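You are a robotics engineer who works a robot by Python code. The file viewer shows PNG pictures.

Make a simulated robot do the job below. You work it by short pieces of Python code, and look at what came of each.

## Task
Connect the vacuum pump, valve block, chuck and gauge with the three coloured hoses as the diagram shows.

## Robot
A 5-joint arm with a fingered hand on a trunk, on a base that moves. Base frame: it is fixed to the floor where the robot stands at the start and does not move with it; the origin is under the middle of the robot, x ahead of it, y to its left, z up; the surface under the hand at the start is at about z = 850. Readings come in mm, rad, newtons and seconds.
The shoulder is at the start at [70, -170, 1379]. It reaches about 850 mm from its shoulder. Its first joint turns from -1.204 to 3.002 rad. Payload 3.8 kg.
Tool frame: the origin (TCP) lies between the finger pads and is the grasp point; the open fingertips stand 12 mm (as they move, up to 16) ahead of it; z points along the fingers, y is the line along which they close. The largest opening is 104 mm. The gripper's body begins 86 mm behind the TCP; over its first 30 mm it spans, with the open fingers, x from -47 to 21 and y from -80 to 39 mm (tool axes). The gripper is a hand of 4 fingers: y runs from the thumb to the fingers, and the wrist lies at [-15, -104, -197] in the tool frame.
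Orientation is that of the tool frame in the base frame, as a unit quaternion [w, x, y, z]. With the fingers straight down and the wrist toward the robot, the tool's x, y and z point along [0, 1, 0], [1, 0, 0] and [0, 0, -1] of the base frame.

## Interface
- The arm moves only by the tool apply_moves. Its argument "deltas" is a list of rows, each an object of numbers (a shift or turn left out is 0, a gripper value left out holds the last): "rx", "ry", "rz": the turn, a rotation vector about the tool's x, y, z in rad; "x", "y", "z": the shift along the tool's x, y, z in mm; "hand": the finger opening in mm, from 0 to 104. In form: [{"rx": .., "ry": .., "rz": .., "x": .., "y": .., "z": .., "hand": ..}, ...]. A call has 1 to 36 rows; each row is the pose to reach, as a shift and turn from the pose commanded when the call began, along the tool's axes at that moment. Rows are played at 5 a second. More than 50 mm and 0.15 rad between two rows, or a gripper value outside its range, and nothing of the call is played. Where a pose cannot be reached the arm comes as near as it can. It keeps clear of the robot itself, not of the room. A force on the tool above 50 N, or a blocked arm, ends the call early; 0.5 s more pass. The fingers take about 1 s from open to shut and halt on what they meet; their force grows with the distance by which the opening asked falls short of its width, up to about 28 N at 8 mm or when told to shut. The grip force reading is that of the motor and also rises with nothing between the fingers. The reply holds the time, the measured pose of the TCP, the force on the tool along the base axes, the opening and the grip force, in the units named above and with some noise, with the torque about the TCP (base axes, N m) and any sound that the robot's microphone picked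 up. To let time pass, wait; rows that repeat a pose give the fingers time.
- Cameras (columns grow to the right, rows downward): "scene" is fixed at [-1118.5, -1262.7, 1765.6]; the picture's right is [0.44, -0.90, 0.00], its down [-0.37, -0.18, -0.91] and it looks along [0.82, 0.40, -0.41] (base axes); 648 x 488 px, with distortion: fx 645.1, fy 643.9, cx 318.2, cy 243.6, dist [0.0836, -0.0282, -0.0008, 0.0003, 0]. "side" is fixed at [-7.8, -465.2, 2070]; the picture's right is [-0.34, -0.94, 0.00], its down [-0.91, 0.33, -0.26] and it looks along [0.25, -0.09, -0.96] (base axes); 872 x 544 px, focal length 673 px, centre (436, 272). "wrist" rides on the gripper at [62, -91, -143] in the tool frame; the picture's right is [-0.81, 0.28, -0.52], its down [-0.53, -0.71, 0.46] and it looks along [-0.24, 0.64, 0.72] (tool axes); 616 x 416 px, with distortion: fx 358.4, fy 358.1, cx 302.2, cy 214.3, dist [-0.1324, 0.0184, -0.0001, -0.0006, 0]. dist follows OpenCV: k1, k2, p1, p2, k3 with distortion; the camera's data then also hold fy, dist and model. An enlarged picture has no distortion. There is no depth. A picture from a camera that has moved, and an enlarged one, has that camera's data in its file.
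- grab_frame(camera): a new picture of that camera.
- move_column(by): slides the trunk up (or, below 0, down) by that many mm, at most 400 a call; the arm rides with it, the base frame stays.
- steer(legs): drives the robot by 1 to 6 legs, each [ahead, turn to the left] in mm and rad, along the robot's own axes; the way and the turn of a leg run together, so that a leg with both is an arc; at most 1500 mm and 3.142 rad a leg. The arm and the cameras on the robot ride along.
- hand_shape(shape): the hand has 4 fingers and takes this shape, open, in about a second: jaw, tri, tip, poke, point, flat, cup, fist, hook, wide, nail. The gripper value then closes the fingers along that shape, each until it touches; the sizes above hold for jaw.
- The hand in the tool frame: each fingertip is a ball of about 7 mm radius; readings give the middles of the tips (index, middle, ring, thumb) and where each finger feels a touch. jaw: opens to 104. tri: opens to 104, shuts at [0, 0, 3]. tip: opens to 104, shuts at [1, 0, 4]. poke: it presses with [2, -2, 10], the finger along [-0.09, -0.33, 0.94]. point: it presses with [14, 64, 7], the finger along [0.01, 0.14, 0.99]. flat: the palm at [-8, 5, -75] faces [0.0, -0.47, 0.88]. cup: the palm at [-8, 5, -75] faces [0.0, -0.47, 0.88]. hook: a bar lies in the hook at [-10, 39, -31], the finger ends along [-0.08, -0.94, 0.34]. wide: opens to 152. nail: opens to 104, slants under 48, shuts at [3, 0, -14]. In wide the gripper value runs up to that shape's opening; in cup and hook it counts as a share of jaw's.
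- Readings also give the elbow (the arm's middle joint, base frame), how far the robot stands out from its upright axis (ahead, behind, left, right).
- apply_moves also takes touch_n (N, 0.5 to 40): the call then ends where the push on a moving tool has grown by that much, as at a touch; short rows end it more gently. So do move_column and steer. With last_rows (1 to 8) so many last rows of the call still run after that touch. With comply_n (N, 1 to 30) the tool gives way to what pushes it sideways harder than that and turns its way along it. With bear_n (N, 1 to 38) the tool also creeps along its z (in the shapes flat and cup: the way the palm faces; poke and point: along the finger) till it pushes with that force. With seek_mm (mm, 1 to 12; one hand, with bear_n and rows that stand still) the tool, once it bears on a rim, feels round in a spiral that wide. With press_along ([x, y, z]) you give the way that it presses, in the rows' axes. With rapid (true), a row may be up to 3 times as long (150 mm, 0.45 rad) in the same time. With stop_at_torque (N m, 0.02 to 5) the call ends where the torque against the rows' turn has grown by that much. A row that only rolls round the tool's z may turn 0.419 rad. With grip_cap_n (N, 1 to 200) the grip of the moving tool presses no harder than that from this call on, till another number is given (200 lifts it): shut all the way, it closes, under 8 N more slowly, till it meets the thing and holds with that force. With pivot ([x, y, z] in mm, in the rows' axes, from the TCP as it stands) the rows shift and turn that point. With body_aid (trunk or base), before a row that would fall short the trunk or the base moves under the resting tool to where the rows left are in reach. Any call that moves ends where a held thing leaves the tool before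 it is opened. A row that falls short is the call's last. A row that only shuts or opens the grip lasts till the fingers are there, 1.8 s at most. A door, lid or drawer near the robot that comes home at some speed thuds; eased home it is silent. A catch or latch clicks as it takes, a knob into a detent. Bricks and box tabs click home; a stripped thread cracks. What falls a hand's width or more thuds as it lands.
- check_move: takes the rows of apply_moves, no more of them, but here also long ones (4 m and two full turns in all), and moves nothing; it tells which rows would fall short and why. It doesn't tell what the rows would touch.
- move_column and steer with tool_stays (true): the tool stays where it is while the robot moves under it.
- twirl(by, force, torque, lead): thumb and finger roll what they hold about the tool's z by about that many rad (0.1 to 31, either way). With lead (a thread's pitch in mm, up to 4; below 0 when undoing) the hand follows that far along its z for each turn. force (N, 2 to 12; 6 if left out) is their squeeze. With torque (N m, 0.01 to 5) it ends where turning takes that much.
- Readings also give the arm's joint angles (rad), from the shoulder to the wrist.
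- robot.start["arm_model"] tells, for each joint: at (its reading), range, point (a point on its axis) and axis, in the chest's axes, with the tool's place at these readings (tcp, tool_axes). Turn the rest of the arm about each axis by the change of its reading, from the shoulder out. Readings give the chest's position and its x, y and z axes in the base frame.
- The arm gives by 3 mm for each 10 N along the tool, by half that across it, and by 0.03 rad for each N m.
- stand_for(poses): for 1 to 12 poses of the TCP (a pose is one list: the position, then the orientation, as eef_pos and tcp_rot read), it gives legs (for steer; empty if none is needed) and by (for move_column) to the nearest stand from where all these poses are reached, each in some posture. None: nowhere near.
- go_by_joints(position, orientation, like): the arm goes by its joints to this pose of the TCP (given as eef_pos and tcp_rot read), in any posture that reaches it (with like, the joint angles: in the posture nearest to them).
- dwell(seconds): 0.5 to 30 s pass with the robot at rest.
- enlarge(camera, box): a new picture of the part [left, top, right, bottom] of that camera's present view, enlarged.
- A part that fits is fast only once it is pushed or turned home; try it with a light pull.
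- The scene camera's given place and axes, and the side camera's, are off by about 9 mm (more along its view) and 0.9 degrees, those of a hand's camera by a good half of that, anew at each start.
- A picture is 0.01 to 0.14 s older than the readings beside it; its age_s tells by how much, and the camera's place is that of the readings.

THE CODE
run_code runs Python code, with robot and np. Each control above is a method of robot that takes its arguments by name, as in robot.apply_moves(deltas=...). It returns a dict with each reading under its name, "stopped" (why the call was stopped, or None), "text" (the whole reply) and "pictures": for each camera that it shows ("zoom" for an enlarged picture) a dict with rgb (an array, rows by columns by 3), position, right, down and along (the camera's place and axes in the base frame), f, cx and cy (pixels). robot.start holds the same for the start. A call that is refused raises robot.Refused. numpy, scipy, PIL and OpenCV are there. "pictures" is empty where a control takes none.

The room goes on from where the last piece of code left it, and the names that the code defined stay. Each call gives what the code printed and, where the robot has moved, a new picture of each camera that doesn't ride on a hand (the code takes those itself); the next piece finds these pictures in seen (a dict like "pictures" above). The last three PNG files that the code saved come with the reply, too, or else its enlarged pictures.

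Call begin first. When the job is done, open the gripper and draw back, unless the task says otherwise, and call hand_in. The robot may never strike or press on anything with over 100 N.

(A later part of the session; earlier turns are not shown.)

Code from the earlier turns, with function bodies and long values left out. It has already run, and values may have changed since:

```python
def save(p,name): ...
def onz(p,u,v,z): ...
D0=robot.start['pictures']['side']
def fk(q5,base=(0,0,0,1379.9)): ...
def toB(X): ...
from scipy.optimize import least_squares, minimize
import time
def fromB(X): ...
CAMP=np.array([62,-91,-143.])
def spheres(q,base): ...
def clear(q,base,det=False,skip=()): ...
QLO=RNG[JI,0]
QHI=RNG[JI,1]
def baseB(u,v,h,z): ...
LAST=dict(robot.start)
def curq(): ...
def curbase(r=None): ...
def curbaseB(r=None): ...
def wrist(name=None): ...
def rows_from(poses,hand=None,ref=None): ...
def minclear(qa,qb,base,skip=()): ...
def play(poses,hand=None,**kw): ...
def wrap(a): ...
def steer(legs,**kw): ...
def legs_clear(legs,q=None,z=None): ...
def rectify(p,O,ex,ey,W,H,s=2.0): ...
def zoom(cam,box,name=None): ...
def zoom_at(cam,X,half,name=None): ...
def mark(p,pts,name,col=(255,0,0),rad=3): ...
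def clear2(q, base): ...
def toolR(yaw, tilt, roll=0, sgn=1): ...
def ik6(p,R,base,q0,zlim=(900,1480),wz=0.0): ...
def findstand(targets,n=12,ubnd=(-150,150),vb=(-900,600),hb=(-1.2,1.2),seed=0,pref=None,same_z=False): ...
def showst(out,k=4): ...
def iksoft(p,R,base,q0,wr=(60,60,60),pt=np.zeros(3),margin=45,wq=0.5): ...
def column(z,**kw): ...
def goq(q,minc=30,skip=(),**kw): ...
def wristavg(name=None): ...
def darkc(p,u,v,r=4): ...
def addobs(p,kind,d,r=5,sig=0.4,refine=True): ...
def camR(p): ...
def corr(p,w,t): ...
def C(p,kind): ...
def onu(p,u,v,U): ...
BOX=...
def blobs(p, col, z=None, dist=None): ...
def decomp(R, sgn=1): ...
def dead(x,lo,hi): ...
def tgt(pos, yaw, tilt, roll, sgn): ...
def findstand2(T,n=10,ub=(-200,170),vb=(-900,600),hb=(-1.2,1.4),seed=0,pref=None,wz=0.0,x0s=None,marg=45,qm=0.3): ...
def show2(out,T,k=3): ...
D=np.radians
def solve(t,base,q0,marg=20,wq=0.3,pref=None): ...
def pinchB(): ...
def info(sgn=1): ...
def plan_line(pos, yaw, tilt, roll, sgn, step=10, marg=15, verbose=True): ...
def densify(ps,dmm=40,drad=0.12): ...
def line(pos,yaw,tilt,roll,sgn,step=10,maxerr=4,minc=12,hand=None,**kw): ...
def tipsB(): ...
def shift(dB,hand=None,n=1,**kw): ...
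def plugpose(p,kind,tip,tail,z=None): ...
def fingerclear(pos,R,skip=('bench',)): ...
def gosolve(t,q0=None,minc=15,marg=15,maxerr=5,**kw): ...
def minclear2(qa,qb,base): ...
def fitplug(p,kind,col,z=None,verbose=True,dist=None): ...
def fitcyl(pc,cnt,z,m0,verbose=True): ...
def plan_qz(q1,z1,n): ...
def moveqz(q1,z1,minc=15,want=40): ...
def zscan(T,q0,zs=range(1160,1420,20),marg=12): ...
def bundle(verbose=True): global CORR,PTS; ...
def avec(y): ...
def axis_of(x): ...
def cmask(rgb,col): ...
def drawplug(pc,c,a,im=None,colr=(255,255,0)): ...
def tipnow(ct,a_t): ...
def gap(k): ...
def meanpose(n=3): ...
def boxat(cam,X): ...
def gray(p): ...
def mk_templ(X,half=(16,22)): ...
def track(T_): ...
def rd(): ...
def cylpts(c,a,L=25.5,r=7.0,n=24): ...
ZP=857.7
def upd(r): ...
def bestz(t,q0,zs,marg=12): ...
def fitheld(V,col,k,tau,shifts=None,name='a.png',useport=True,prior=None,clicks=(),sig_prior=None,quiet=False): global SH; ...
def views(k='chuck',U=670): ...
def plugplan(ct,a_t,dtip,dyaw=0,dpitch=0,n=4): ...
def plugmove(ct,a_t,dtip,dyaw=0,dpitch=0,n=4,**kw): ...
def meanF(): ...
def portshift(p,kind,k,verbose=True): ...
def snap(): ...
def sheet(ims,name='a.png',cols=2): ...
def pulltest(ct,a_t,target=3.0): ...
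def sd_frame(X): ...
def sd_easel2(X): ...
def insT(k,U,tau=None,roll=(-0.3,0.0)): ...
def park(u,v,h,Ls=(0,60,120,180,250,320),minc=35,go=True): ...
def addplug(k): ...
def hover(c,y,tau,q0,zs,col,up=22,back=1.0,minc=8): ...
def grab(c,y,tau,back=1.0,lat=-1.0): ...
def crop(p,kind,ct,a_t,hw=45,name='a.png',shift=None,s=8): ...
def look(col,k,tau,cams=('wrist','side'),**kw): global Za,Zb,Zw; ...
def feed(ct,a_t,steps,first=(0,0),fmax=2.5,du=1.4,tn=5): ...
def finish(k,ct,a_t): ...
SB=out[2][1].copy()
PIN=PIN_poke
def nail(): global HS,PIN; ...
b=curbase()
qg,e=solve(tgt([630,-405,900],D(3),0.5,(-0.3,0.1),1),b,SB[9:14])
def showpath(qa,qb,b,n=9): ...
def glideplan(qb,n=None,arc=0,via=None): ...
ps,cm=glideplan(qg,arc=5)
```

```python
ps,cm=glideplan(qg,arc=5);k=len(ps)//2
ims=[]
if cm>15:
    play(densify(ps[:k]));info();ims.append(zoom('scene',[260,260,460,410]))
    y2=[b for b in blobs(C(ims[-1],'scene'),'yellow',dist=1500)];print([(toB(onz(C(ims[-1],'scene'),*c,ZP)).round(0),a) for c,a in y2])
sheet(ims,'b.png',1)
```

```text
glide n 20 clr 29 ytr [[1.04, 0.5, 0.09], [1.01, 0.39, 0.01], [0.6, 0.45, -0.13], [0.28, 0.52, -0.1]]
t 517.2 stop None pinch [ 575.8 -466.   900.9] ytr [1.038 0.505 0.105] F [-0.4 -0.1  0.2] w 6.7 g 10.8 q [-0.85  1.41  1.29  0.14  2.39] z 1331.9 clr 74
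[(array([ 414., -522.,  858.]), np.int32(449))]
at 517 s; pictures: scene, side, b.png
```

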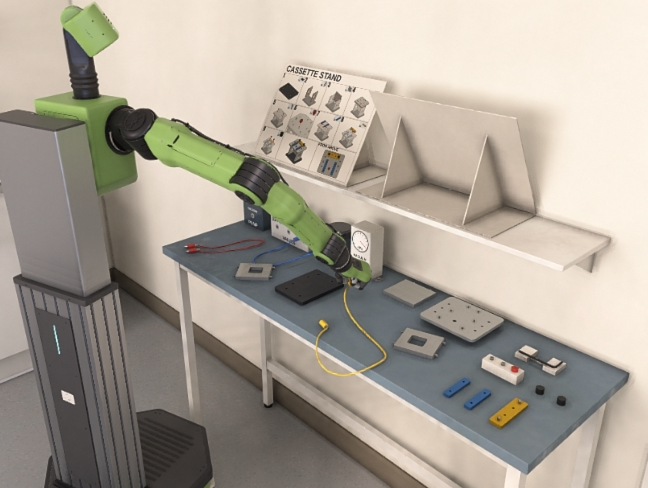

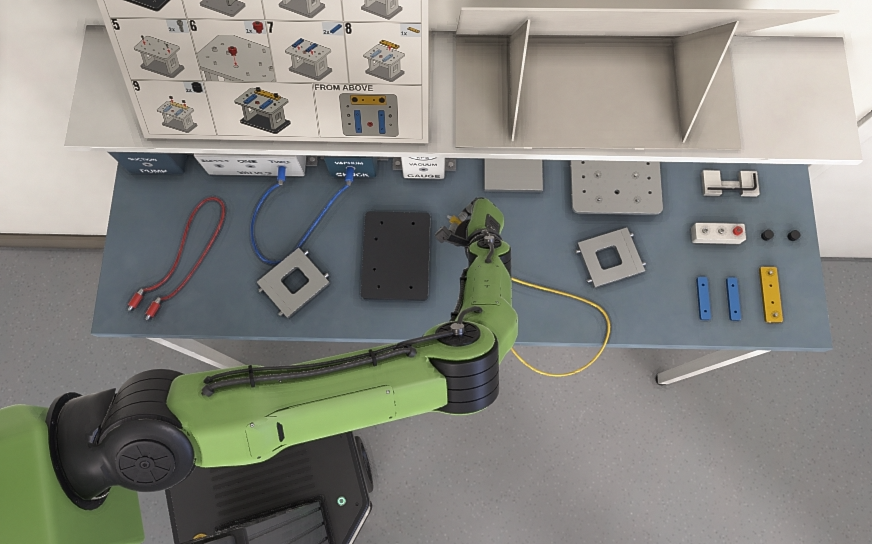

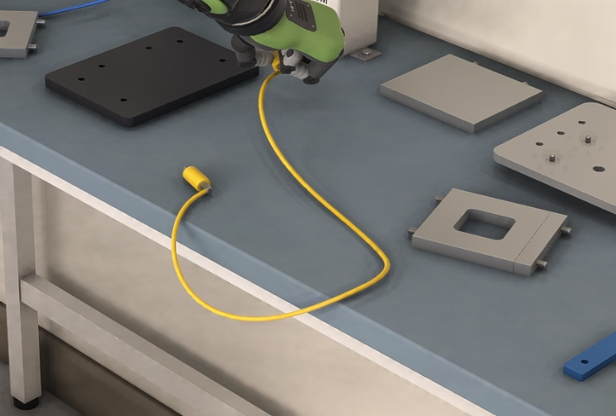

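```python
print(LAST['text'])
rows=rows_from(densify(ps))
print(len(rows),rows[0]);print(robot.check_move(deltas=rows[:36])['text'])
```

```text
time_s: 517.2
eef_pos: [371.3, -638.5, 887.1]
tcp_rot: [-0.13, 0.918, 0.305, 0.219]
ft_force: [-0.4, 0.0, 0.2]
moment: [0.01, 0.0, -0.02]
gripper_width: 6.7
grip_force: 10.8
shape: nail
fingertips: [[3.4, 10.9, -12.7], [-9.3, -2.1, -59.1], [-24.9, -3.7, -65.4], [5.1, -13.1, -16.1]]
touch: [[4.4, 5.3, -13.1], -, -, [4.6, -8.4, -13.7]]
joint angles: [-0.85, 1.408, 0.0, 1.292, 0.0, 0.145, 2.393]
elbow: [78.0, -525.3, 1271.4]
out of reach, approached as far as the arm can: row 1 (row 1: the arm can't take that pose from this posture; short by 5.0 mm and 0.017 rad)
joints allow a turn about the tool's z of: [0.175, -0.175]
trunk travel left (down, up): [-784.0, 156.0]
robot x, y, heading: [57.2, -15.4, -0.067]
stands out: [381.0, 272.0, 309.0, 686.0]
chest position: [59.8, -16.3, 1331.9]
chest axes: [[0.9981, -0.0622, 0.0], [0.0622, 0.9981, 0.0004], [0.0, -0.0004, 1.0]]
21 {'x': 3.3040378211485737, 'y': -0.1125243661012783, 'z': 0.11316472213821054, 'rx': -0.008956229159229853, 'ry': -0.006942860741917677, 'rz': -0.005396948528246432}
every row is in reach
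fingertips at the last pose, as now bent (base frame): [[437.0, -614.0, 899.0], [410.0, -591.0, 933.0], [395.0, -584.0, 931.0], [445.0, -592.0, 901.0]]
at 517 s; pictures: scene, side
```

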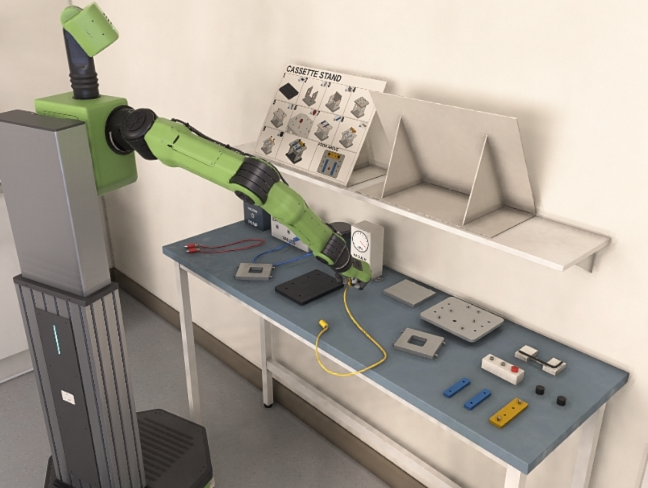

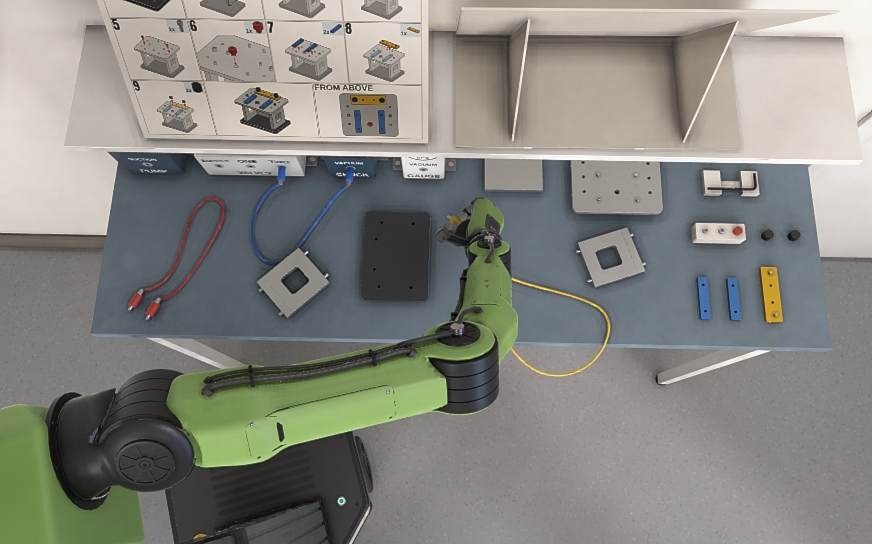

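```python
def play(poses,hand=None,**kw):
    r=None
    for i in range(0,len(poses),36):
        h=hand[i:i+36] if (hand is not None and np.ndim(hand)) else hand
        r=upd(robot.apply_moves(deltas=rows_from(poses[i:i+36],h),**kw))
        if 'out of reach' in r['text']:
            r['stopped']=LAST['stopped']=[l for l in r['text'].split('\n') if 'out of reach' in l][0]
        if r['stopped']: print('STOPPED',r['stopped']);break
    return r
ps,cm=glideplan(qg,arc=5);k=len(ps)//2+1
play(densify(ps[:k]));info();save(zoom('scene',[260,260,460,410]),'b.png')
```

```text
glide n 20 clr 29 ytr [[1.04, 0.5, 0.1], [1.01, 0.4, 0.01], [0.6, 0.45, -0.13], [0.28, 0.52, -0.1]]
t 520.5 stop None pinch [ 604.  -431.6  905.7] ytr [ 0.608  0.447 -0.129] F [-0.3  0.1 -0.4] w 6.7 g 10.8 q [-0.61  1.2   1.65 -0.72  2.3 ] z 1331.5 clr 72
at 521 s; pictures: scene, side, b.png
```

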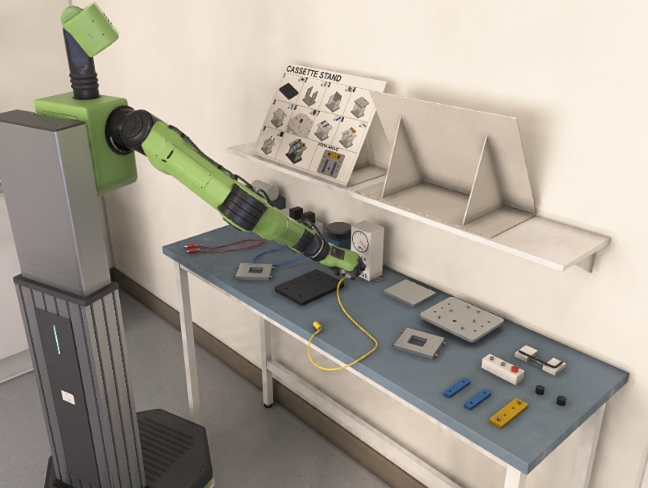

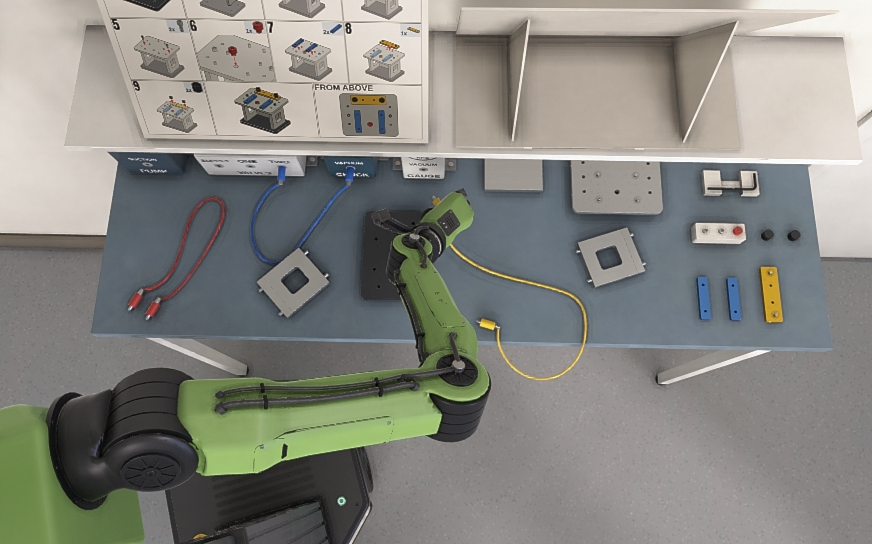

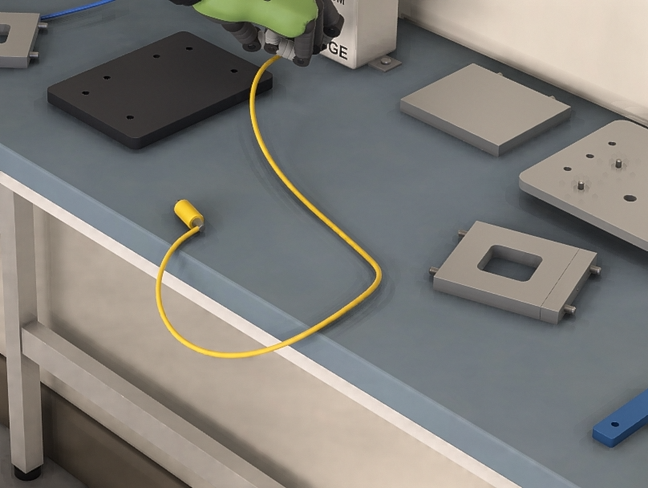

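```python
def putdown(c,y,tau,q0,zs,up=18):
    e,zb,qp=bestz(tgt([c[0],c[1],858],y,tau,0,1),q0,zs,marg=8);print('bestz',round(e,2),zb,qp,clear(qp,baseB(*curbaseB()[:3],zb))[10:].round(0))
    return e,zb,qp
for yy in (30,40,50): putdown([595,-478],D(yy),0.5,curq(),range(1240,1440,10))
```

```text
bestz 1.78 1280 [-0.861  1.437  1.542 -0.504  2.762] [ -1.   3.  20.  -1.   1.  24.   9.  13.  34.  38.  73. 113. 106.]
bestz 0.51 1290 [-0.767  1.339  1.435 -0.301  2.51 ] [ -2.   2.  19.  -2.  -0.  23.   8.  12.  33.  37.  74. 112. 107.]
bestz 0.37 1290 [-0.745  1.325  1.339 -0.087  2.367] [ -2.   2.  19.  -2.  -0.  23.   8.  12.  33.  37.  74. 113. 111.]
at 521 s; pictures: none, as the robot has not moved
```

```python
e,zb,qp=putdown([595,-478],D(40),0.5,curq(),range(1280,1305,4))
ps,cm=glideplan(qp,arc=3)
assert cm>15
play(densify(ps));info()
def lower_release():
    column(curbase()[3]-(pinchB()[2]-866));r=column(curbase()[3]-(pinchB()[2]-855),touch_n=2.5);info()
    upd(robot.apply_moves(deltas=[{'hand':12},{'hand':18},{'hand':26}],grip_cap_n=12));column(curbase()[3]+45);info()
lower_release()
Za=zoom_at('side',fromB([490,-560,860]),130,'c.png');YL=fitplug(Za,'side','yellow');save(zoom('scene',[260,260,460,410]),'b.png');w=wrist('a.png');fitplug(w,'wrist','yellow',dist=200)
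```

```text
bestz 0.05 1288 [-0.776  1.351  1.438 -0.302  2.525] [ -2.   1.  19.  -2.  -0.  23.   7.  11.  32.  37.  74. 111. 107.]
glide n 5 clr 32 ytr [[0.64, 0.44, -0.12], [0.67, 0.43, -0.11], [0.7, 0.44, -0.08], [0.71, 0.46, -0.04], [0.7, 0.5, 0.0]]
STOPPED out of reach, approached as far as the arm can: row 4 (row 4: the arm can't take that pose from this posture; short by 10.0 mm and 0.052 rad)
t 525.7 stop out of reach, approached as far as the arm can: row 4 (row 4: the arm can't take that pose from this posture; short by 10.0 mm and 0.052 rad) pinch [ 598.4 -460.4  903.6] ytr [ 0.696  0.437 -0.081] F [-0.4 -0.9 -0.7] w 7.3 g 10.5 q [-0.74  1.33  1.55 -0.5   2.42] z 1331.5 clr 82
COL STOPPED the force on the tool changed by as much as was asked; the commanded pose is now the measured one
t 528.4 stop the force on the tool changed by as much as was asked; the commanded pose is now the measured one pinch [ 600.1 -459.8  858.5] ytr [ 0.696  0.434 -0.083] F [ 0.3 -0.5  0.9] w 7.3 g 10.9 q [-0.74  1.33  1.55 -0.5   2.42] z 1284.9 clr 37
t 531.6 stop None pinch [ 600.6 -460.3  903.3] ytr [ 0.693  0.437 -0.083] F [-0.1 -0.   0.6] w 27.0 g 0.0 q [-0.74  1.32  1.55 -0.5   2.42] z 1329.6 clr 80
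at 532 s; pictures: scene, side, c.png, b.png, a.png
```

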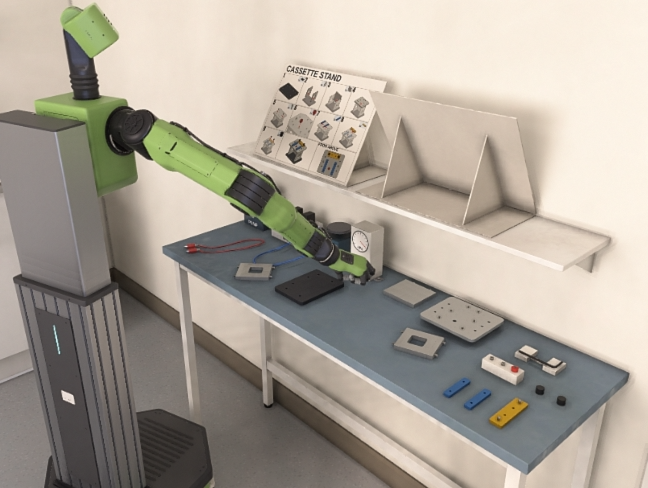

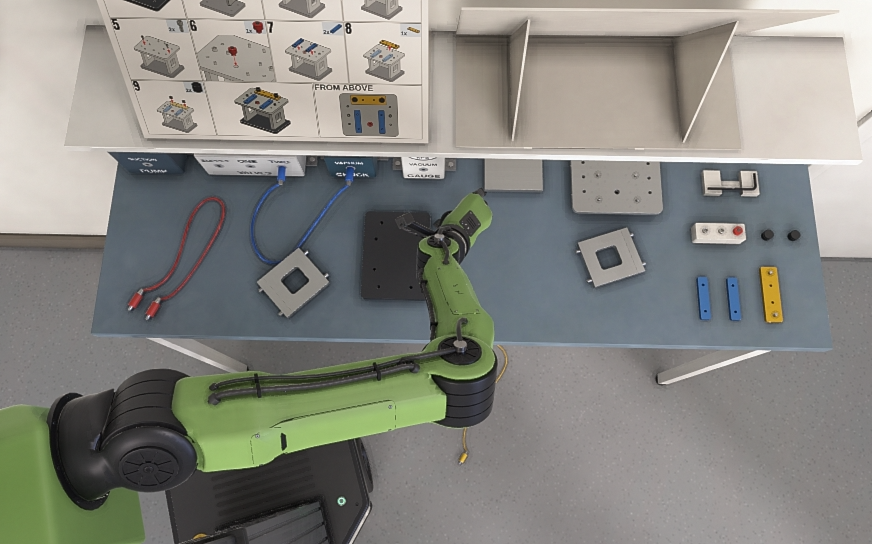

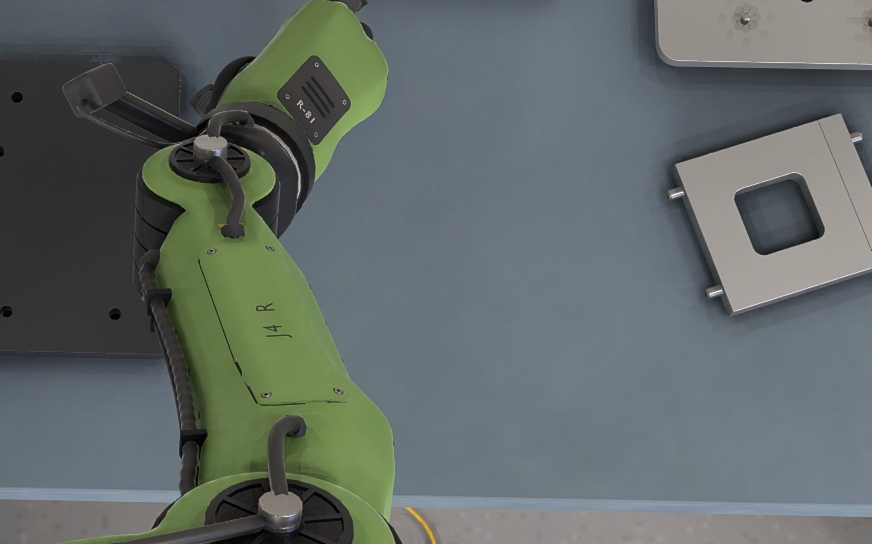

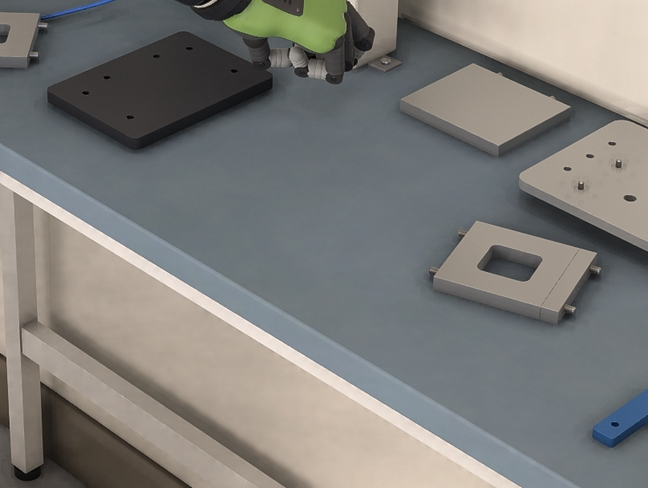

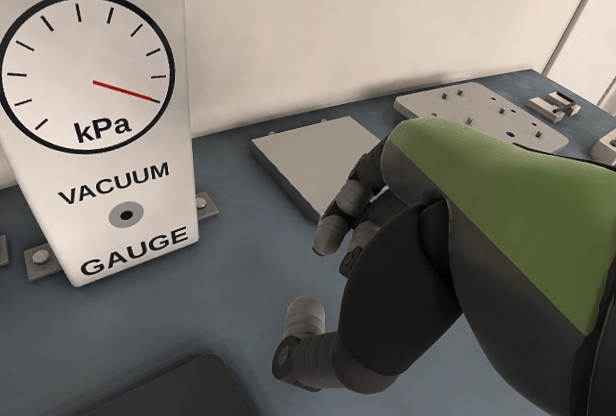

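```python
import inspect
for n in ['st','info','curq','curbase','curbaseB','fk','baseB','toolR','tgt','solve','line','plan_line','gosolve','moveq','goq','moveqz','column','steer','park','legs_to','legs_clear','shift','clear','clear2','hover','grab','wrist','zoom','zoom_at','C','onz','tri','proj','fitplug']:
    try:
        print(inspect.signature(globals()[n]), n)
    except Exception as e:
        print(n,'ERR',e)
r=robot.grab_frame(camera='side'); 
from PIL import Image
Image.fromarray(r['pictures']['side']['rgb']).save('a_side.png')
r=robot.grab_frame(camera='scene'); 
Image.fromarray(r['pictures']['scene']['rgb']).save('a_scene.png')
print(r['text'])
```

```text
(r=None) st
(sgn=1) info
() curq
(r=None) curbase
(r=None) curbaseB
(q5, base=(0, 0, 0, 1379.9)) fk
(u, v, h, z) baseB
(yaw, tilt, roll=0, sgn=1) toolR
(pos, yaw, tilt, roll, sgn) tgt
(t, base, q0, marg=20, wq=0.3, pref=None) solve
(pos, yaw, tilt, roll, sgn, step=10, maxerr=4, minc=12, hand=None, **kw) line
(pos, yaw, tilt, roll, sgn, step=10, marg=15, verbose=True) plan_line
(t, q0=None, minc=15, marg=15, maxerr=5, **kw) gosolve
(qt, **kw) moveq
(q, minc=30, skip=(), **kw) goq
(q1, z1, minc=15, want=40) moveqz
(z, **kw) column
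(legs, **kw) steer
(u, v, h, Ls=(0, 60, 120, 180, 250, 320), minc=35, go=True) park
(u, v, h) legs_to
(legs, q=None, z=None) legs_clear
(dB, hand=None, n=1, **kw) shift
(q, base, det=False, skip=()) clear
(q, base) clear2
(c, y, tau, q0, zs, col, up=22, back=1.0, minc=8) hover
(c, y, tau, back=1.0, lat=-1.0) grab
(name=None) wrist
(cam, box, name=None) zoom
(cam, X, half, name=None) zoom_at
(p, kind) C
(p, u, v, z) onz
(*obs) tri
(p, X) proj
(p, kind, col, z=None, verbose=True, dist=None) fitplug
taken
at 532 s; pictures: a_side.png, a_scene.png
```

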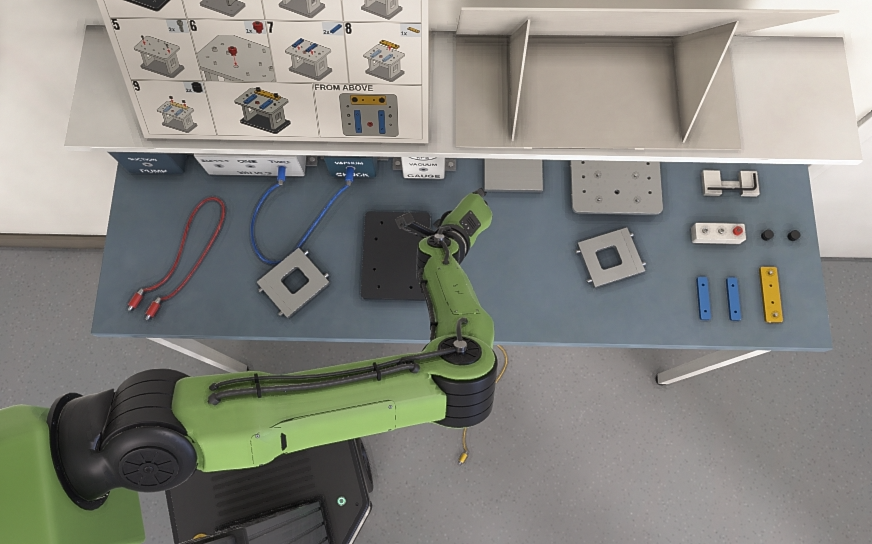

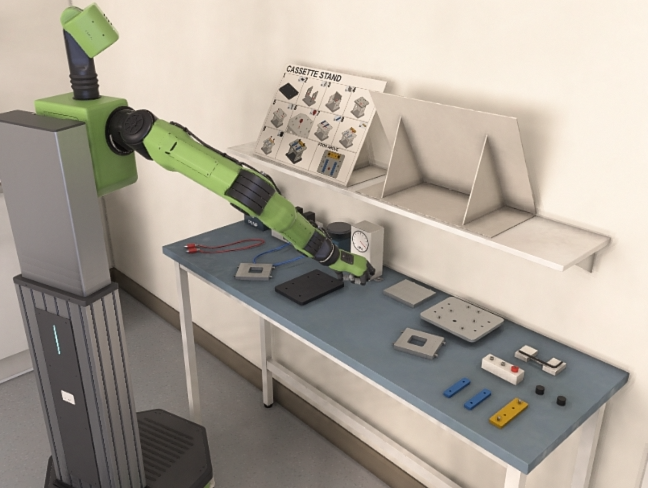

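```python
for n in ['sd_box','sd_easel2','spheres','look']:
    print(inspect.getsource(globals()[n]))
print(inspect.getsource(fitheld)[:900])
# floor height from the side camera
pc=C(seen['side'] if 'side' in seen else D0,'side')
for uv in [(463,458),(466,430),(505,360),(498,346),(497,380),(660,380),(245,368)]:
    print(uv,toB(onz(pc,*uv,7)).round(0))
info()
```

```text
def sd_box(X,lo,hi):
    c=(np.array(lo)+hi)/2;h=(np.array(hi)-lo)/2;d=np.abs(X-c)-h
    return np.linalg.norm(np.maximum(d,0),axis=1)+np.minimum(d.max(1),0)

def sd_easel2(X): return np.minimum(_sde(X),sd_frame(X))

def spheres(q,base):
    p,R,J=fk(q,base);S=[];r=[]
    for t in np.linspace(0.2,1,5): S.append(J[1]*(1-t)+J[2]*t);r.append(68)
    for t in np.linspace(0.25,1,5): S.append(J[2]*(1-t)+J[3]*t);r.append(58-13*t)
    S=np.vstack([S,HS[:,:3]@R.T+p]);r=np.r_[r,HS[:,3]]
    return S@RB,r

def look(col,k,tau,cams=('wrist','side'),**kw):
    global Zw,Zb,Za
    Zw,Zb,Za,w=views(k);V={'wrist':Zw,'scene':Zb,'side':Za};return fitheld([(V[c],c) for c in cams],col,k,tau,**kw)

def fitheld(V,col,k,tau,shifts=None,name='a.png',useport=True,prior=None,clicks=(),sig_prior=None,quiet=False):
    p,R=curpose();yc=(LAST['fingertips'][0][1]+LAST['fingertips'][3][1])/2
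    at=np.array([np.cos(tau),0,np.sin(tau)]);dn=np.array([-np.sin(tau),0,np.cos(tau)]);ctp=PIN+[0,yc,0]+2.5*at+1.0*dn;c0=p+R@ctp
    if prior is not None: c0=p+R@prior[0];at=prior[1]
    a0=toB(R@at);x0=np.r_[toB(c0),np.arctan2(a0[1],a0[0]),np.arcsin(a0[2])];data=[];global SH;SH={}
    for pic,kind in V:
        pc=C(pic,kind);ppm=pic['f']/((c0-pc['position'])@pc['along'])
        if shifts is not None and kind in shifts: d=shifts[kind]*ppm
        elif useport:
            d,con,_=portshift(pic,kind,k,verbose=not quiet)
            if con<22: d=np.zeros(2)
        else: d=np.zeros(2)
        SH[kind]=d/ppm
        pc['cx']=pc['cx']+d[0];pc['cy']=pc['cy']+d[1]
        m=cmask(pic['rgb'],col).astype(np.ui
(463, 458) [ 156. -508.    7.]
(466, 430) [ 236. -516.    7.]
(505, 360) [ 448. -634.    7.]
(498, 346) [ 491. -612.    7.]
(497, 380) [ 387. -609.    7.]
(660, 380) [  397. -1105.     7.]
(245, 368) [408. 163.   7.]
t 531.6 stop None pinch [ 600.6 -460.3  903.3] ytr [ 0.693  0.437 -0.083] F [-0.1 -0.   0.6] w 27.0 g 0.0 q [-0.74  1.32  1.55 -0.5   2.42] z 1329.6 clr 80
at 532 s; pictures: none, as the robot has not moved
```

```python
BOX['bench']=([362,-1150,820],[795,212,853.0])
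BOX['apron']=([372,-1140,760],[795,200,830.0])
BOX['legFL']=([378,145,0],[428,195,830]);BOX['legFR']=([378,-1135,0],[428,-1080,830])
BOX['legRL']=([720,145,0],[790,195,830]);BOX['legRR']=([720,-1135,0],[790,-1080,830])
BOX['floor']=([-5000,-5000,-500],[5000,5000,0])
line([500,-460,980],(0.3,0.9),(0.3,0.6),(-0.3,0.1),1,step=25)
qtr=np.array([-0.6,0.95,2.05,-1.5,2.4])
for z in (1330,1420):
    p,R,J=fk(qtr,baseB(*curbaseB()[:3],z));print(toB(p+R@PIN).round(0),[toB(j).round(0) for j in J],clear(qtr,baseB(*curbaseB()[:3],z)).min())
moveqz(qtr,1420);info()
```

```text
plan n 6 err 20.7 clr 88 dq 0.29 end ytr [ 0.256  0.355 -0.403] q [-1.03  1.53  2.05 -1.52  2.89]
Traceback (most recent call last):
  File "code112", line 6, in <module>
    line([500,-460,980],(0.3,0.9),(0.3,0.6),(-0.3,0.1),1,step=25)
    ~~~~^^^^^^^^^^^^^^^^^^^^^^^^^^^^^^^^^^^^^^^^^^^^^^^^^^^^^^^^^
  File "code25", line 30, in line
    if em>maxerr or cm<minc or dq>0.45: raise Exception('bad plan')
                                        ^^^^^^^^^^^^^^^^^^^^^^^^^^^
Exception: bad plan
at 532 s; pictures: none, as the robot has not moved
```

```python
qtr=np.array([-0.6,0.95,2.05,-1.5,2.4])
for z in (1330,1420):
    p,R,J=fk(qtr,baseB(*curbaseB()[:3],z));print(toB(p+R@PIN).round(0),[toB(j).round(0) for j in J],clear(qtr,baseB(*curbaseB()[:3],z)).min())
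column(1370)
moveqz(qtr,1420,minc=25);info()
```

```text
[ 489. -372.  893.] [array([ 159.,  -68., 1330.]), array([ 180., -134., 1330.]), array([ 180., -424., 1150.]), array([ 396., -266., 1051.]), array([ 415., -300., 1012.])] 19.42699437295937
[ 489. -372.  983.] [array([ 159.,  -68., 1420.]), array([ 180., -134., 1420.]), array([ 180., -424., 1240.]), array([ 396., -266., 1141.]), array([ 415., -300., 1102.])] 79.3132562292536
moveqz steps 2 clr 51
t 535.6 stop None pinch [ 490.4 -372.9  981.8] ytr [ 0.138  0.353 -0.077] F [-0.7  1.1  0.2] w 27.0 g 0.0 q [-0.61  0.96  2.05 -1.49  2.41] z 1418.8 clr 79
at 536 s; pictures: scene, side
```

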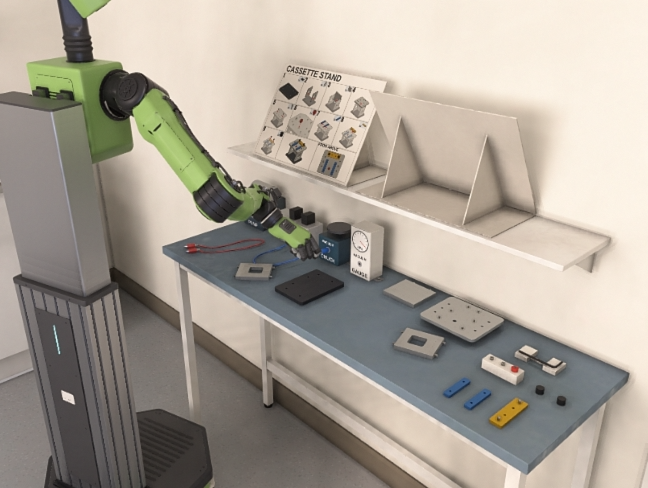

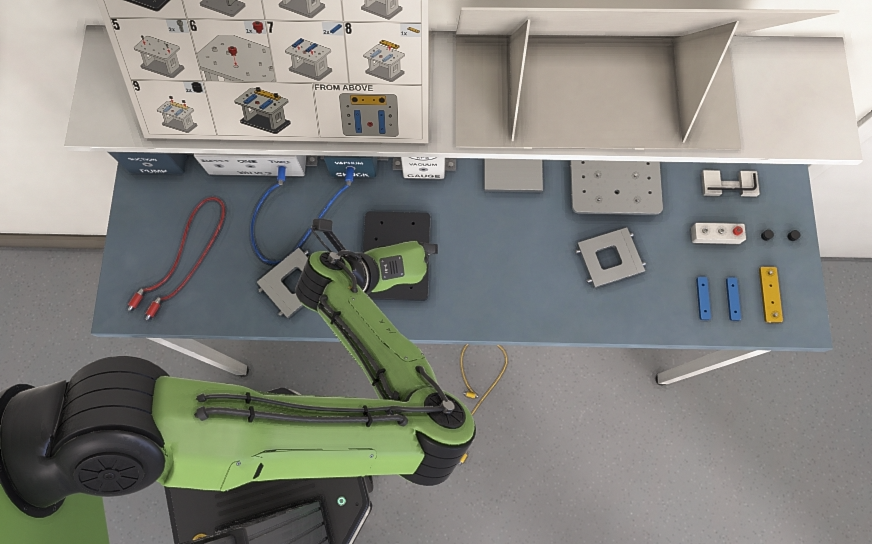

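```python
print(legs_clear([[-200,0]]))
steer([[-200,0]]);print(curbaseB())
Z=zoom('side',[390,335,590,480],'a.png')
```

```text
(np.float64(88.39518530924846), array([-128.216,  -54.686,    0.307, 1418.8  ]))
[-129.82   -54.385    0.309 1419.   ]
at 538 s; pictures: scene, side, a.png
```

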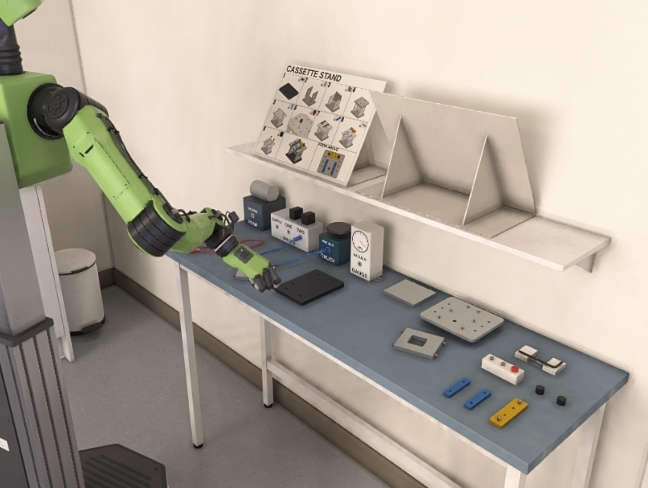

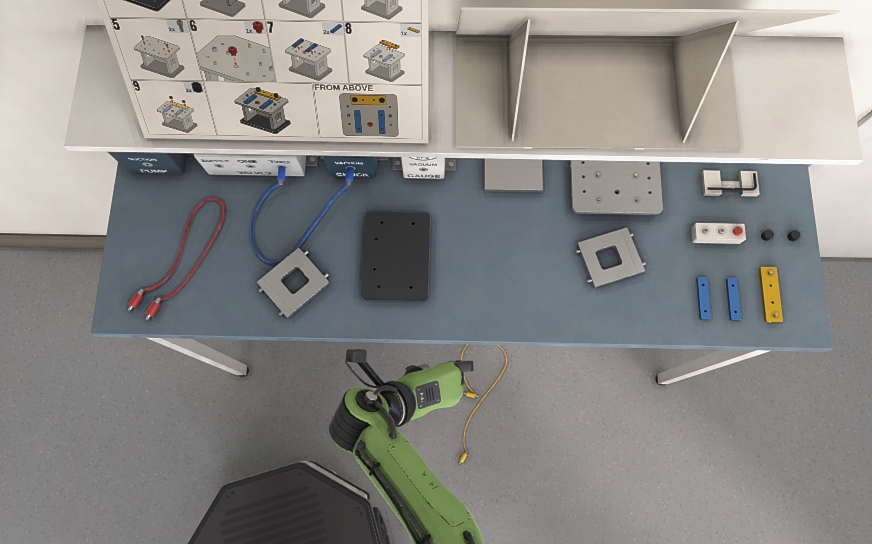

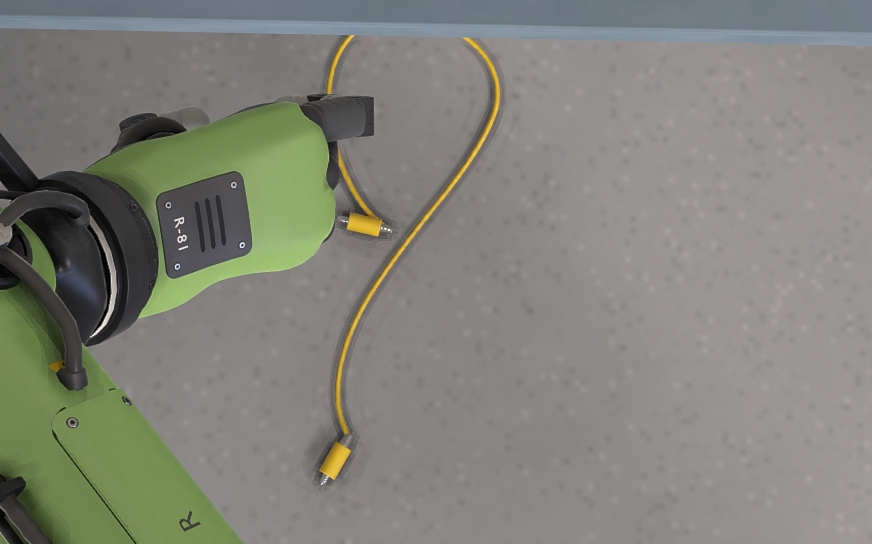

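```python
print(plugpose(Z,'side',(322,487),(348,435),z=7.2))
print(plugpose(Z,'side',(338,219),(394,232),z=7.2))
pc=C(Z,'side')
HOSE=np.array([toB(onz(pc,*uv,3)) for uv in [(348,435),(338,390),(355,330),(400,255),(450,190),(495,110),(485,55),(468,40),(352,37),(330,85),(342,165),(370,212)]]);print(HOSE.round(0))
cA,yA,_=plugpose(Z,'side',(322,487),(348,435),z=7.2);yA=np.radians(yA)
def bodyclear(q,base):
    # own base (cylinder r 320, top z 260) and column
    S,r=spheres(q,base);c=toB([base[0],base[1],0])[:2]
    dr=np.linalg.norm(S[:,:2]-c,axis=1)-320;dz=S[:,2]-280
    return np.hypot(np.maximum(dr,0),np.maximum(dz,0))+np.minimum(np.maximum(dr,dz),0)-r
def findstand3(T,n=10,ub=(-700,100),vb=(-1100,300),hb=(-3.2,3.2),zb=(560,1000),seed=0,pref=None,marg=45,qm=0.3,avoid=None,wp=1):
    rng=np.random.default_rng(seed);m=len(T);out=[]
    def f(x):
        o=[]
        for i,t in enumerate(T):
            q=x[3+6*i:8+6*i];b=baseB(x[0],x[1],x[2],x[8+6*i]);pp,RR,_=fk(q,b)
            o+=list(t(pp,RR)/2)+list(np.maximum(0,marg-clear2(q,b))/15)+list(np.maximum(0,60-bodyclear(q,b))/15)
            o+=list(3*np.maximum(0,qm-np.minimum(q-QLO,QHI-q)))+[2*max(0,0.8-q[2])]
        if avoid is not None: o+=list(np.maximum(0,400-np.linalg.norm(avoid[:,:2]-x[:2],axis=1))/20)
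        if pref is not None: o+=list((x[:3]-pref)*[5e-4,5e-4,0.2]*wp)
        return np.array(o)
    lo=np.r_[ub[0],vb[0],hb[0],np.tile(np.r_[QLO,zb[0]],m)];hi=np.r_[ub[1],vb[1],hb[1],np.tile(np.r_[QHI,zb[1]],m)]
    for k in range(n):
        x0=lo+(hi-lo)*rng.random(len(lo));q=np.array([rng.uniform(-1,.8),rng.uniform(0,1.8),rng.uniform(.8,2),rng.uniform(-1.3,1),rng.uniform(-2.5,2.5)]);z=rng.uniform(*zb)
        if pref is not None and k%2: x0[:3]=pref+rng.normal(size=3)*[100,200,0.5]
        for i in range(m): x0[3+6*i:9+6*i]=np.r_[q,z]
        s=least_squares(f,np.clip(x0,lo+1e-3,hi-1e-3),bounds=(lo,hi),x_scale=np.r_[300,300,1,np.tile([1]*5+[300],m)],max_nfev=50);out.append((s.cost,s.x))
    out.sort(key=lambda a:a[0]);return out
T=[tgt([cA[0],cA[1],7],yA,0.47,0,1)]
t0=time.time();out=findstand3(T,n=24,pref=np.array([-150,-100,0.0]),avoid=np.vstack([HOSE,cA]),zb=(580,900));print(time.time()-t0);show2(out,T,12)
```

```text
(array([ 155.964, -508.156,    7.2  ]), np.float64(153.3167354524093), np.float64(44.70423550378157))
(array([ 339.727, -531.221,    7.2  ]), np.float64(78.23277346410315), np.float64(46.241219850895945))
[[ 176. -518.    3.]
 [ 210. -510.    3.]
 [ 257. -523.    3.]
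 [ 317. -559.    3.]
 [ 370. -599.    3.]
 [ 436. -636.    3.]
 [ 481. -628.    3.]
 [ 493. -614.    3.]
 [ 493. -519.    3.]
 [ 453. -501.    3.]
 [ 388. -512.    3.]
 [ 351. -535.    3.]]
20.708590745925903
0.295 [-276.781 -496.076    1.577]
       [ -0.869   0.574   0.794   0.866   1.224 626.501] clr 36 10 ytr [2.68 0.47 0.  ]
0.295 [-276.781 -496.076    1.577]
       [ -0.869   0.574   0.794   0.866   1.224 626.501] clr 36 10 ytr [2.68 0.47 0.  ]
0.295 [-276.781 -496.076    1.577]
       [ -0.869   0.574   0.794   0.866   1.224 626.501] clr 36 10 ytr [2.68 0.47 0.  ]
0.295 [-276.781 -496.076    1.577]
       [ -0.869   0.574   0.794   0.866   1.224 626.501] clr 36 10 ytr [2.68 0.47 0.  ]
0.295 [-276.781 -496.076    1.577]
       [ -0.869   0.574   0.794   0.866   1.224 626.501] clr 36 10 ytr [2.68 0.47 0.  ]
0.295 [-276.781 -496.076    1.577]
       [ -0.869   0.574   0.794   0.866   1.224 626.501] clr 36 10 ytr [2.68 0.47 0.  ]
0.295 [-276.781 -496.076    1.577]
       [ -0.869   0.574   0.794   0.866   1.224 626.501] clr 36 10 ytr [2.68 0.47 0.  ]
0.295 [-276.781 -496.076    1.577]
       [ -0.869   0.574   0.794   0.866   1.224 626.501] clr 36 10 ytr [2.68 0.47 0.  ]
0.295 [-276.781 -496.076    1.577]
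       [ -0.869   0.574   0.794   0.866   1.224 626.501] clr 36 10 ytr [2.68 0.47 0.  ]
0.295 [-276.883 -496.177    1.577]
       [ -0.869   0.574   0.794   0.867   1.224 626.512] clr 36 10 ytr [ 2.68  0.47 -0.  ]
0.295 [-279.396 -496.172    1.576]
       [ -0.87    0.58    0.793   0.869   1.228 625.129] clr 36 10 ytr [2.68 0.47 0.  ]
0.297 [-311.316 -508.25     1.563]
       [ -0.871   0.654   0.794   0.873   1.293 609.645] clr 36 10 ytr [2.68 0.47 0.  ]
at 538 s; pictures: none, as the robot has not moved
```

```python
SF=out[0][1].copy()
b=curbase();best=[]
Xt=fromB([-400,-650,0])
for q4 in np.arange(-1.9,1.91,0.1):
    for q5 in np.arange(-2.9,2.91,0.1):
        q=np.r_[curq()[:3],q4,q5];p,R,_=fk(q,b);cp=p+R@CAMP;al=R@np.array([-0.24,0.64,0.72]);d=Xt-cp;d/=np.linalg.norm(d)
        best.append((np.arccos(np.clip(al@d/np.linalg.norm(al),-1,1))+0.05*np.abs(q-curq()).sum(),q,clear(q,b).min()))
best.sort(key=lambda a:a[0])
for x in best[:4]: print(round(x[0],2),x[1].round(2),round(x[2]),minclear(curq(),x[1],b))
```

```text
0.75 [-0.61  0.96  2.05 -1.8   2.9 ] 168 137.1665209248826
0.75 [-0.61  0.96  2.05 -1.7   2.9 ] 159 137.1665209248826
0.76 [-0.61  0.96  2.05 -1.8   2.8 ] 167 137.1665209248826
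0.76 [-0.61  0.96  2.05 -1.7   2.8 ] 158 137.1665209248826
at 538 s; pictures: none, as the robot has not moved
```

```python
AL=np.array([-0.24,0.64,0.72]);AL/=np.linalg.norm(AL)
def aim(XB,q0,b,n=12,zmin=850,seed=0,w=0.15):
    Xt=fromB(XB);rng=np.random.default_rng(seed);res=[]
    def f(q):
        p,R,_=fk(q,b);d=Xt-(p+R@CAMP);d/=np.linalg.norm(d)
        return np.r_[3*(R@AL-d),w*(q-q0),np.maximum(0,60-clear(q,b))/20,max(0,zmin-p[2])/50]
    for k in range(n):
        s=least_squares(f,np.clip(q0+(rng.normal(size=5)*0.8 if k else 0),QLO+0.11,QHI-0.11),bounds=(QLO+0.1,QHI-0.1),max_nfev=40);res.append((s.cost,s.x))
    res.sort(key=lambda a:a[0])
    for c,q in res[:3]:
        p,R,J=fk(q,b);print(round(c,3),q.round(2),'tcp',toB(p).round(0),'elbow',toB(J[2]).round(0),'path clr',round(minclear(curq(),q,b)))
    return res[0][1]
ql=aim([-400,-650,0],curq(),curbase())
```

```text
0.005 [-0.82  0.32  2.11 -1.62  2.5 ] tcp [  35. -303.  850.] elbow [-184. -363. 1179.] path clr 134
0.005 [-0.82  0.32  2.11 -1.62  2.5 ] tcp [  35. -303.  850.] elbow [-184. -363. 1179.] path clr 134
0.005 [-0.82  0.32  2.11 -1.62  2.5 ] tcp [  35. -303.  850.] elbow [-184. -363. 1179.] path clr 134
at 538 s; pictures: none, as the robot has not moved
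```

```python
goq(ql);info();w=wrist('a.png');pc=C(w,'wrist')
for uv in [(0,0),(615,0),(0,415),(615,415),(308,208)]:
    try: print(uv,toB(onz(pc,*uv,0)).round(0))
    except Exception as e: print(e)
```

```text
t 540.4 stop None pinch [  36.8 -305.   864.6] ytr [-0.431 -0.034  0.234] F [-0.6  0.4 -0.3] w 27.0 g 0.0 q [-0.82  0.32  2.11 -1.62  2.5 ] z 1419.5 clr 267
(0, 0) [  617. -1133.     0.]
(615, 0) [-7277. -6271.     0.]
(0, 415) [344. -44.   0.]
(615, 415) [-2659.   303.     0.]
(308, 208) [-425. -668.    0.]
at 540 s; pictures: scene, side, a.png
```

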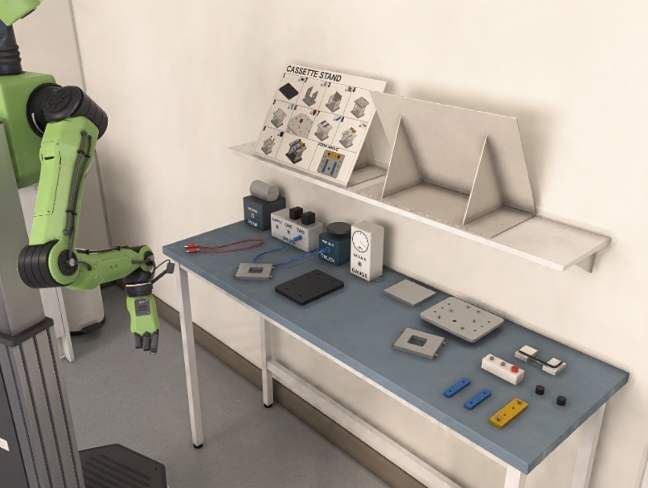

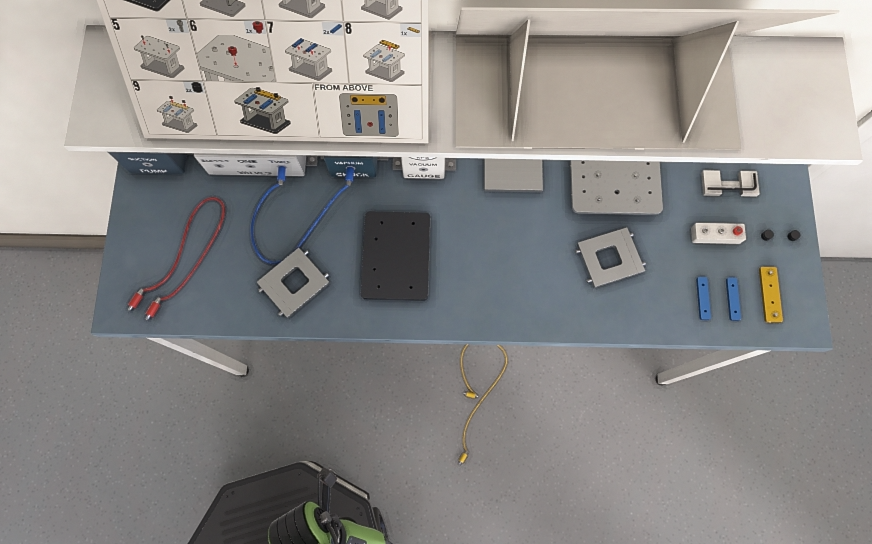

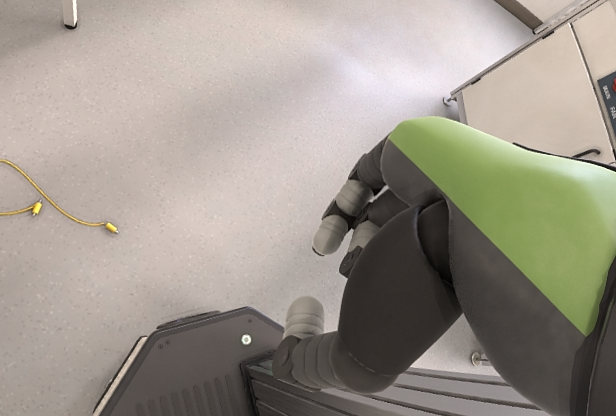

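```python
for uv in [(447,102),(477,358),(70,25),(112,229),(38,208),(530,25)]:
    print(uv,toB(onz(pc,*uv,0)).round(0))
print(curbaseB())
park(*SF[:3],go=False)
```

```text
(447, 102) [-1229. -1391.     0.]
(477, 358) [-1242.  -155.     0.]
(70, 25) [  404. -1108.     0.]
(112, 229) [ 157. -507.    0.]
(38, 208) [ 342. -532.    0.]
(530, 25) [-2559. -2712.     0.]
[-131.808  -54.512    0.309 1419.5  ]
park [[0.0, 0.94], [-464.75, 0.0], [0.0, 0.32]] clr 154
at 540 s; pictures: none, as the robot has not moved
```

```python
BOX['machine']=([-2200,-1450,0],[-1200,-100,2000])
park(*SF[:3]);info()
b=curbaseB()
tA=tgt([cA[0],cA[1],7],yA,0.47,0,1)
e,zb,qp=bestz(tA,SF[3:8],np.arange(580,700,5));print(e,zb,qp)
print(minclear(curq(),qp,curbase()),[ (z,round(clear(qp,baseB(*b[:3],z)).min()),round(bodyclear(qp,baseB(*b[:3],z)).min())) for z in (1420,1200,1000,800,700,zb)])
```

```text
park [[0.0, 0.94], [-464.75, 0.0], [0.0, 0.32]] clr 154
at [-286.091 -475.829    1.579 1419.3  ]
t 547.5 stop None pinch [   3.2 -390.8  864.6] ytr [ 0.843 -0.034  0.237] F [ 0.4  0.4 -0.5] w 27.0 g 0.0 q [-0.82  0.32  2.11 -1.62  2.49] z 1419.3 clr 321
0.15793663279976 620 [-0.865  0.574  0.703  0.953  1.226]
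125.83900830409368 [(1420, 126, 533), (1200, 131, 321), (1000, 205, 148), (800, 180, 90), (700, 80, 79), (np.int64(620), 0, 59)]
at 547 s; pictures: scene, side
```

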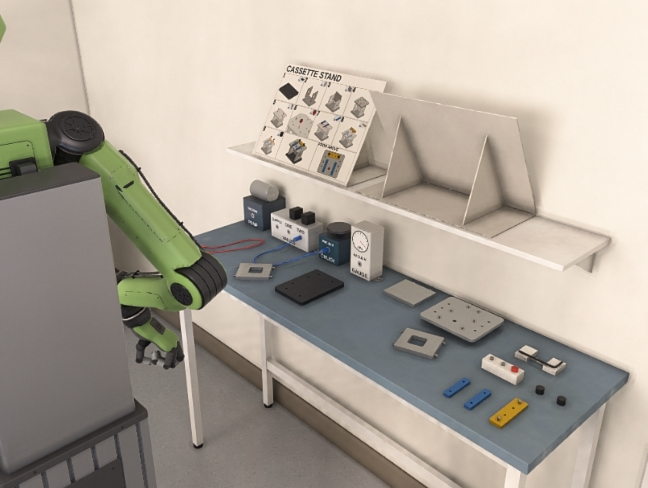

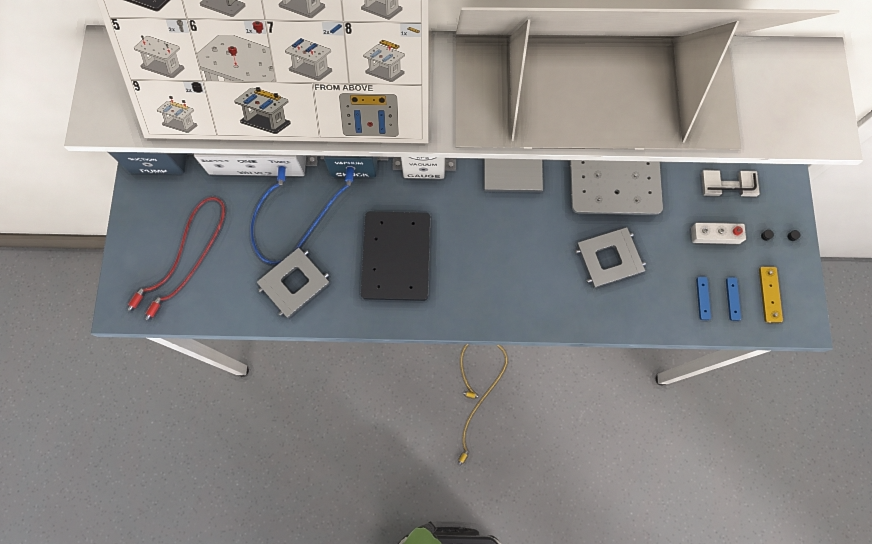

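```python
r=goq(qp);info()
if not r['stopped']:
    for z in (1100,800,zb+80):
        r=column(z);info()
        if r['stopped']:break
w=wrist('a.png');print(fitplug(w,'wrist','yellow',z=7.2,dist=240))
```

```text
t 551.7 stop None pinch [ 156.3 -510.3  806.1] ytr [ 2.674  0.472 -0.002] F [-0.5 -0.3  0.2] w 27.0 g 0.1 q [-0.86  0.57  0.7   0.96  1.23] z 1419.3 clr 125
t 555.7 stop None pinch [ 157.7 -510.1  487.6] ytr [ 2.668  0.465 -0.002] F [-0.4 -0.3 -0.1] w 27.0 g 0.0 q [-0.85  0.57  0.68  0.96  1.22] z 1102.6 clr 166
t 559.6 stop None pinch [ 155.7 -510.   184.2] ytr [ 2.671  0.465 -0.002] F [-0.3 -1.6  0.2] w 27.0 g 0.1 q [-0.86  0.57  0.69  0.96  1.23] z 799.1 clr 214
t 561.3 stop None pinch [ 156.2 -510.4   85.5] ytr [2.671 0.468 0.001] F [ 1.1  1.1 -0.3] w 27.0 g 0.0 q [-0.87  0.57  0.7   0.96  1.23] z 698.8 clr 115
[]
at 561 s; pictures: scene, side, a.png
```

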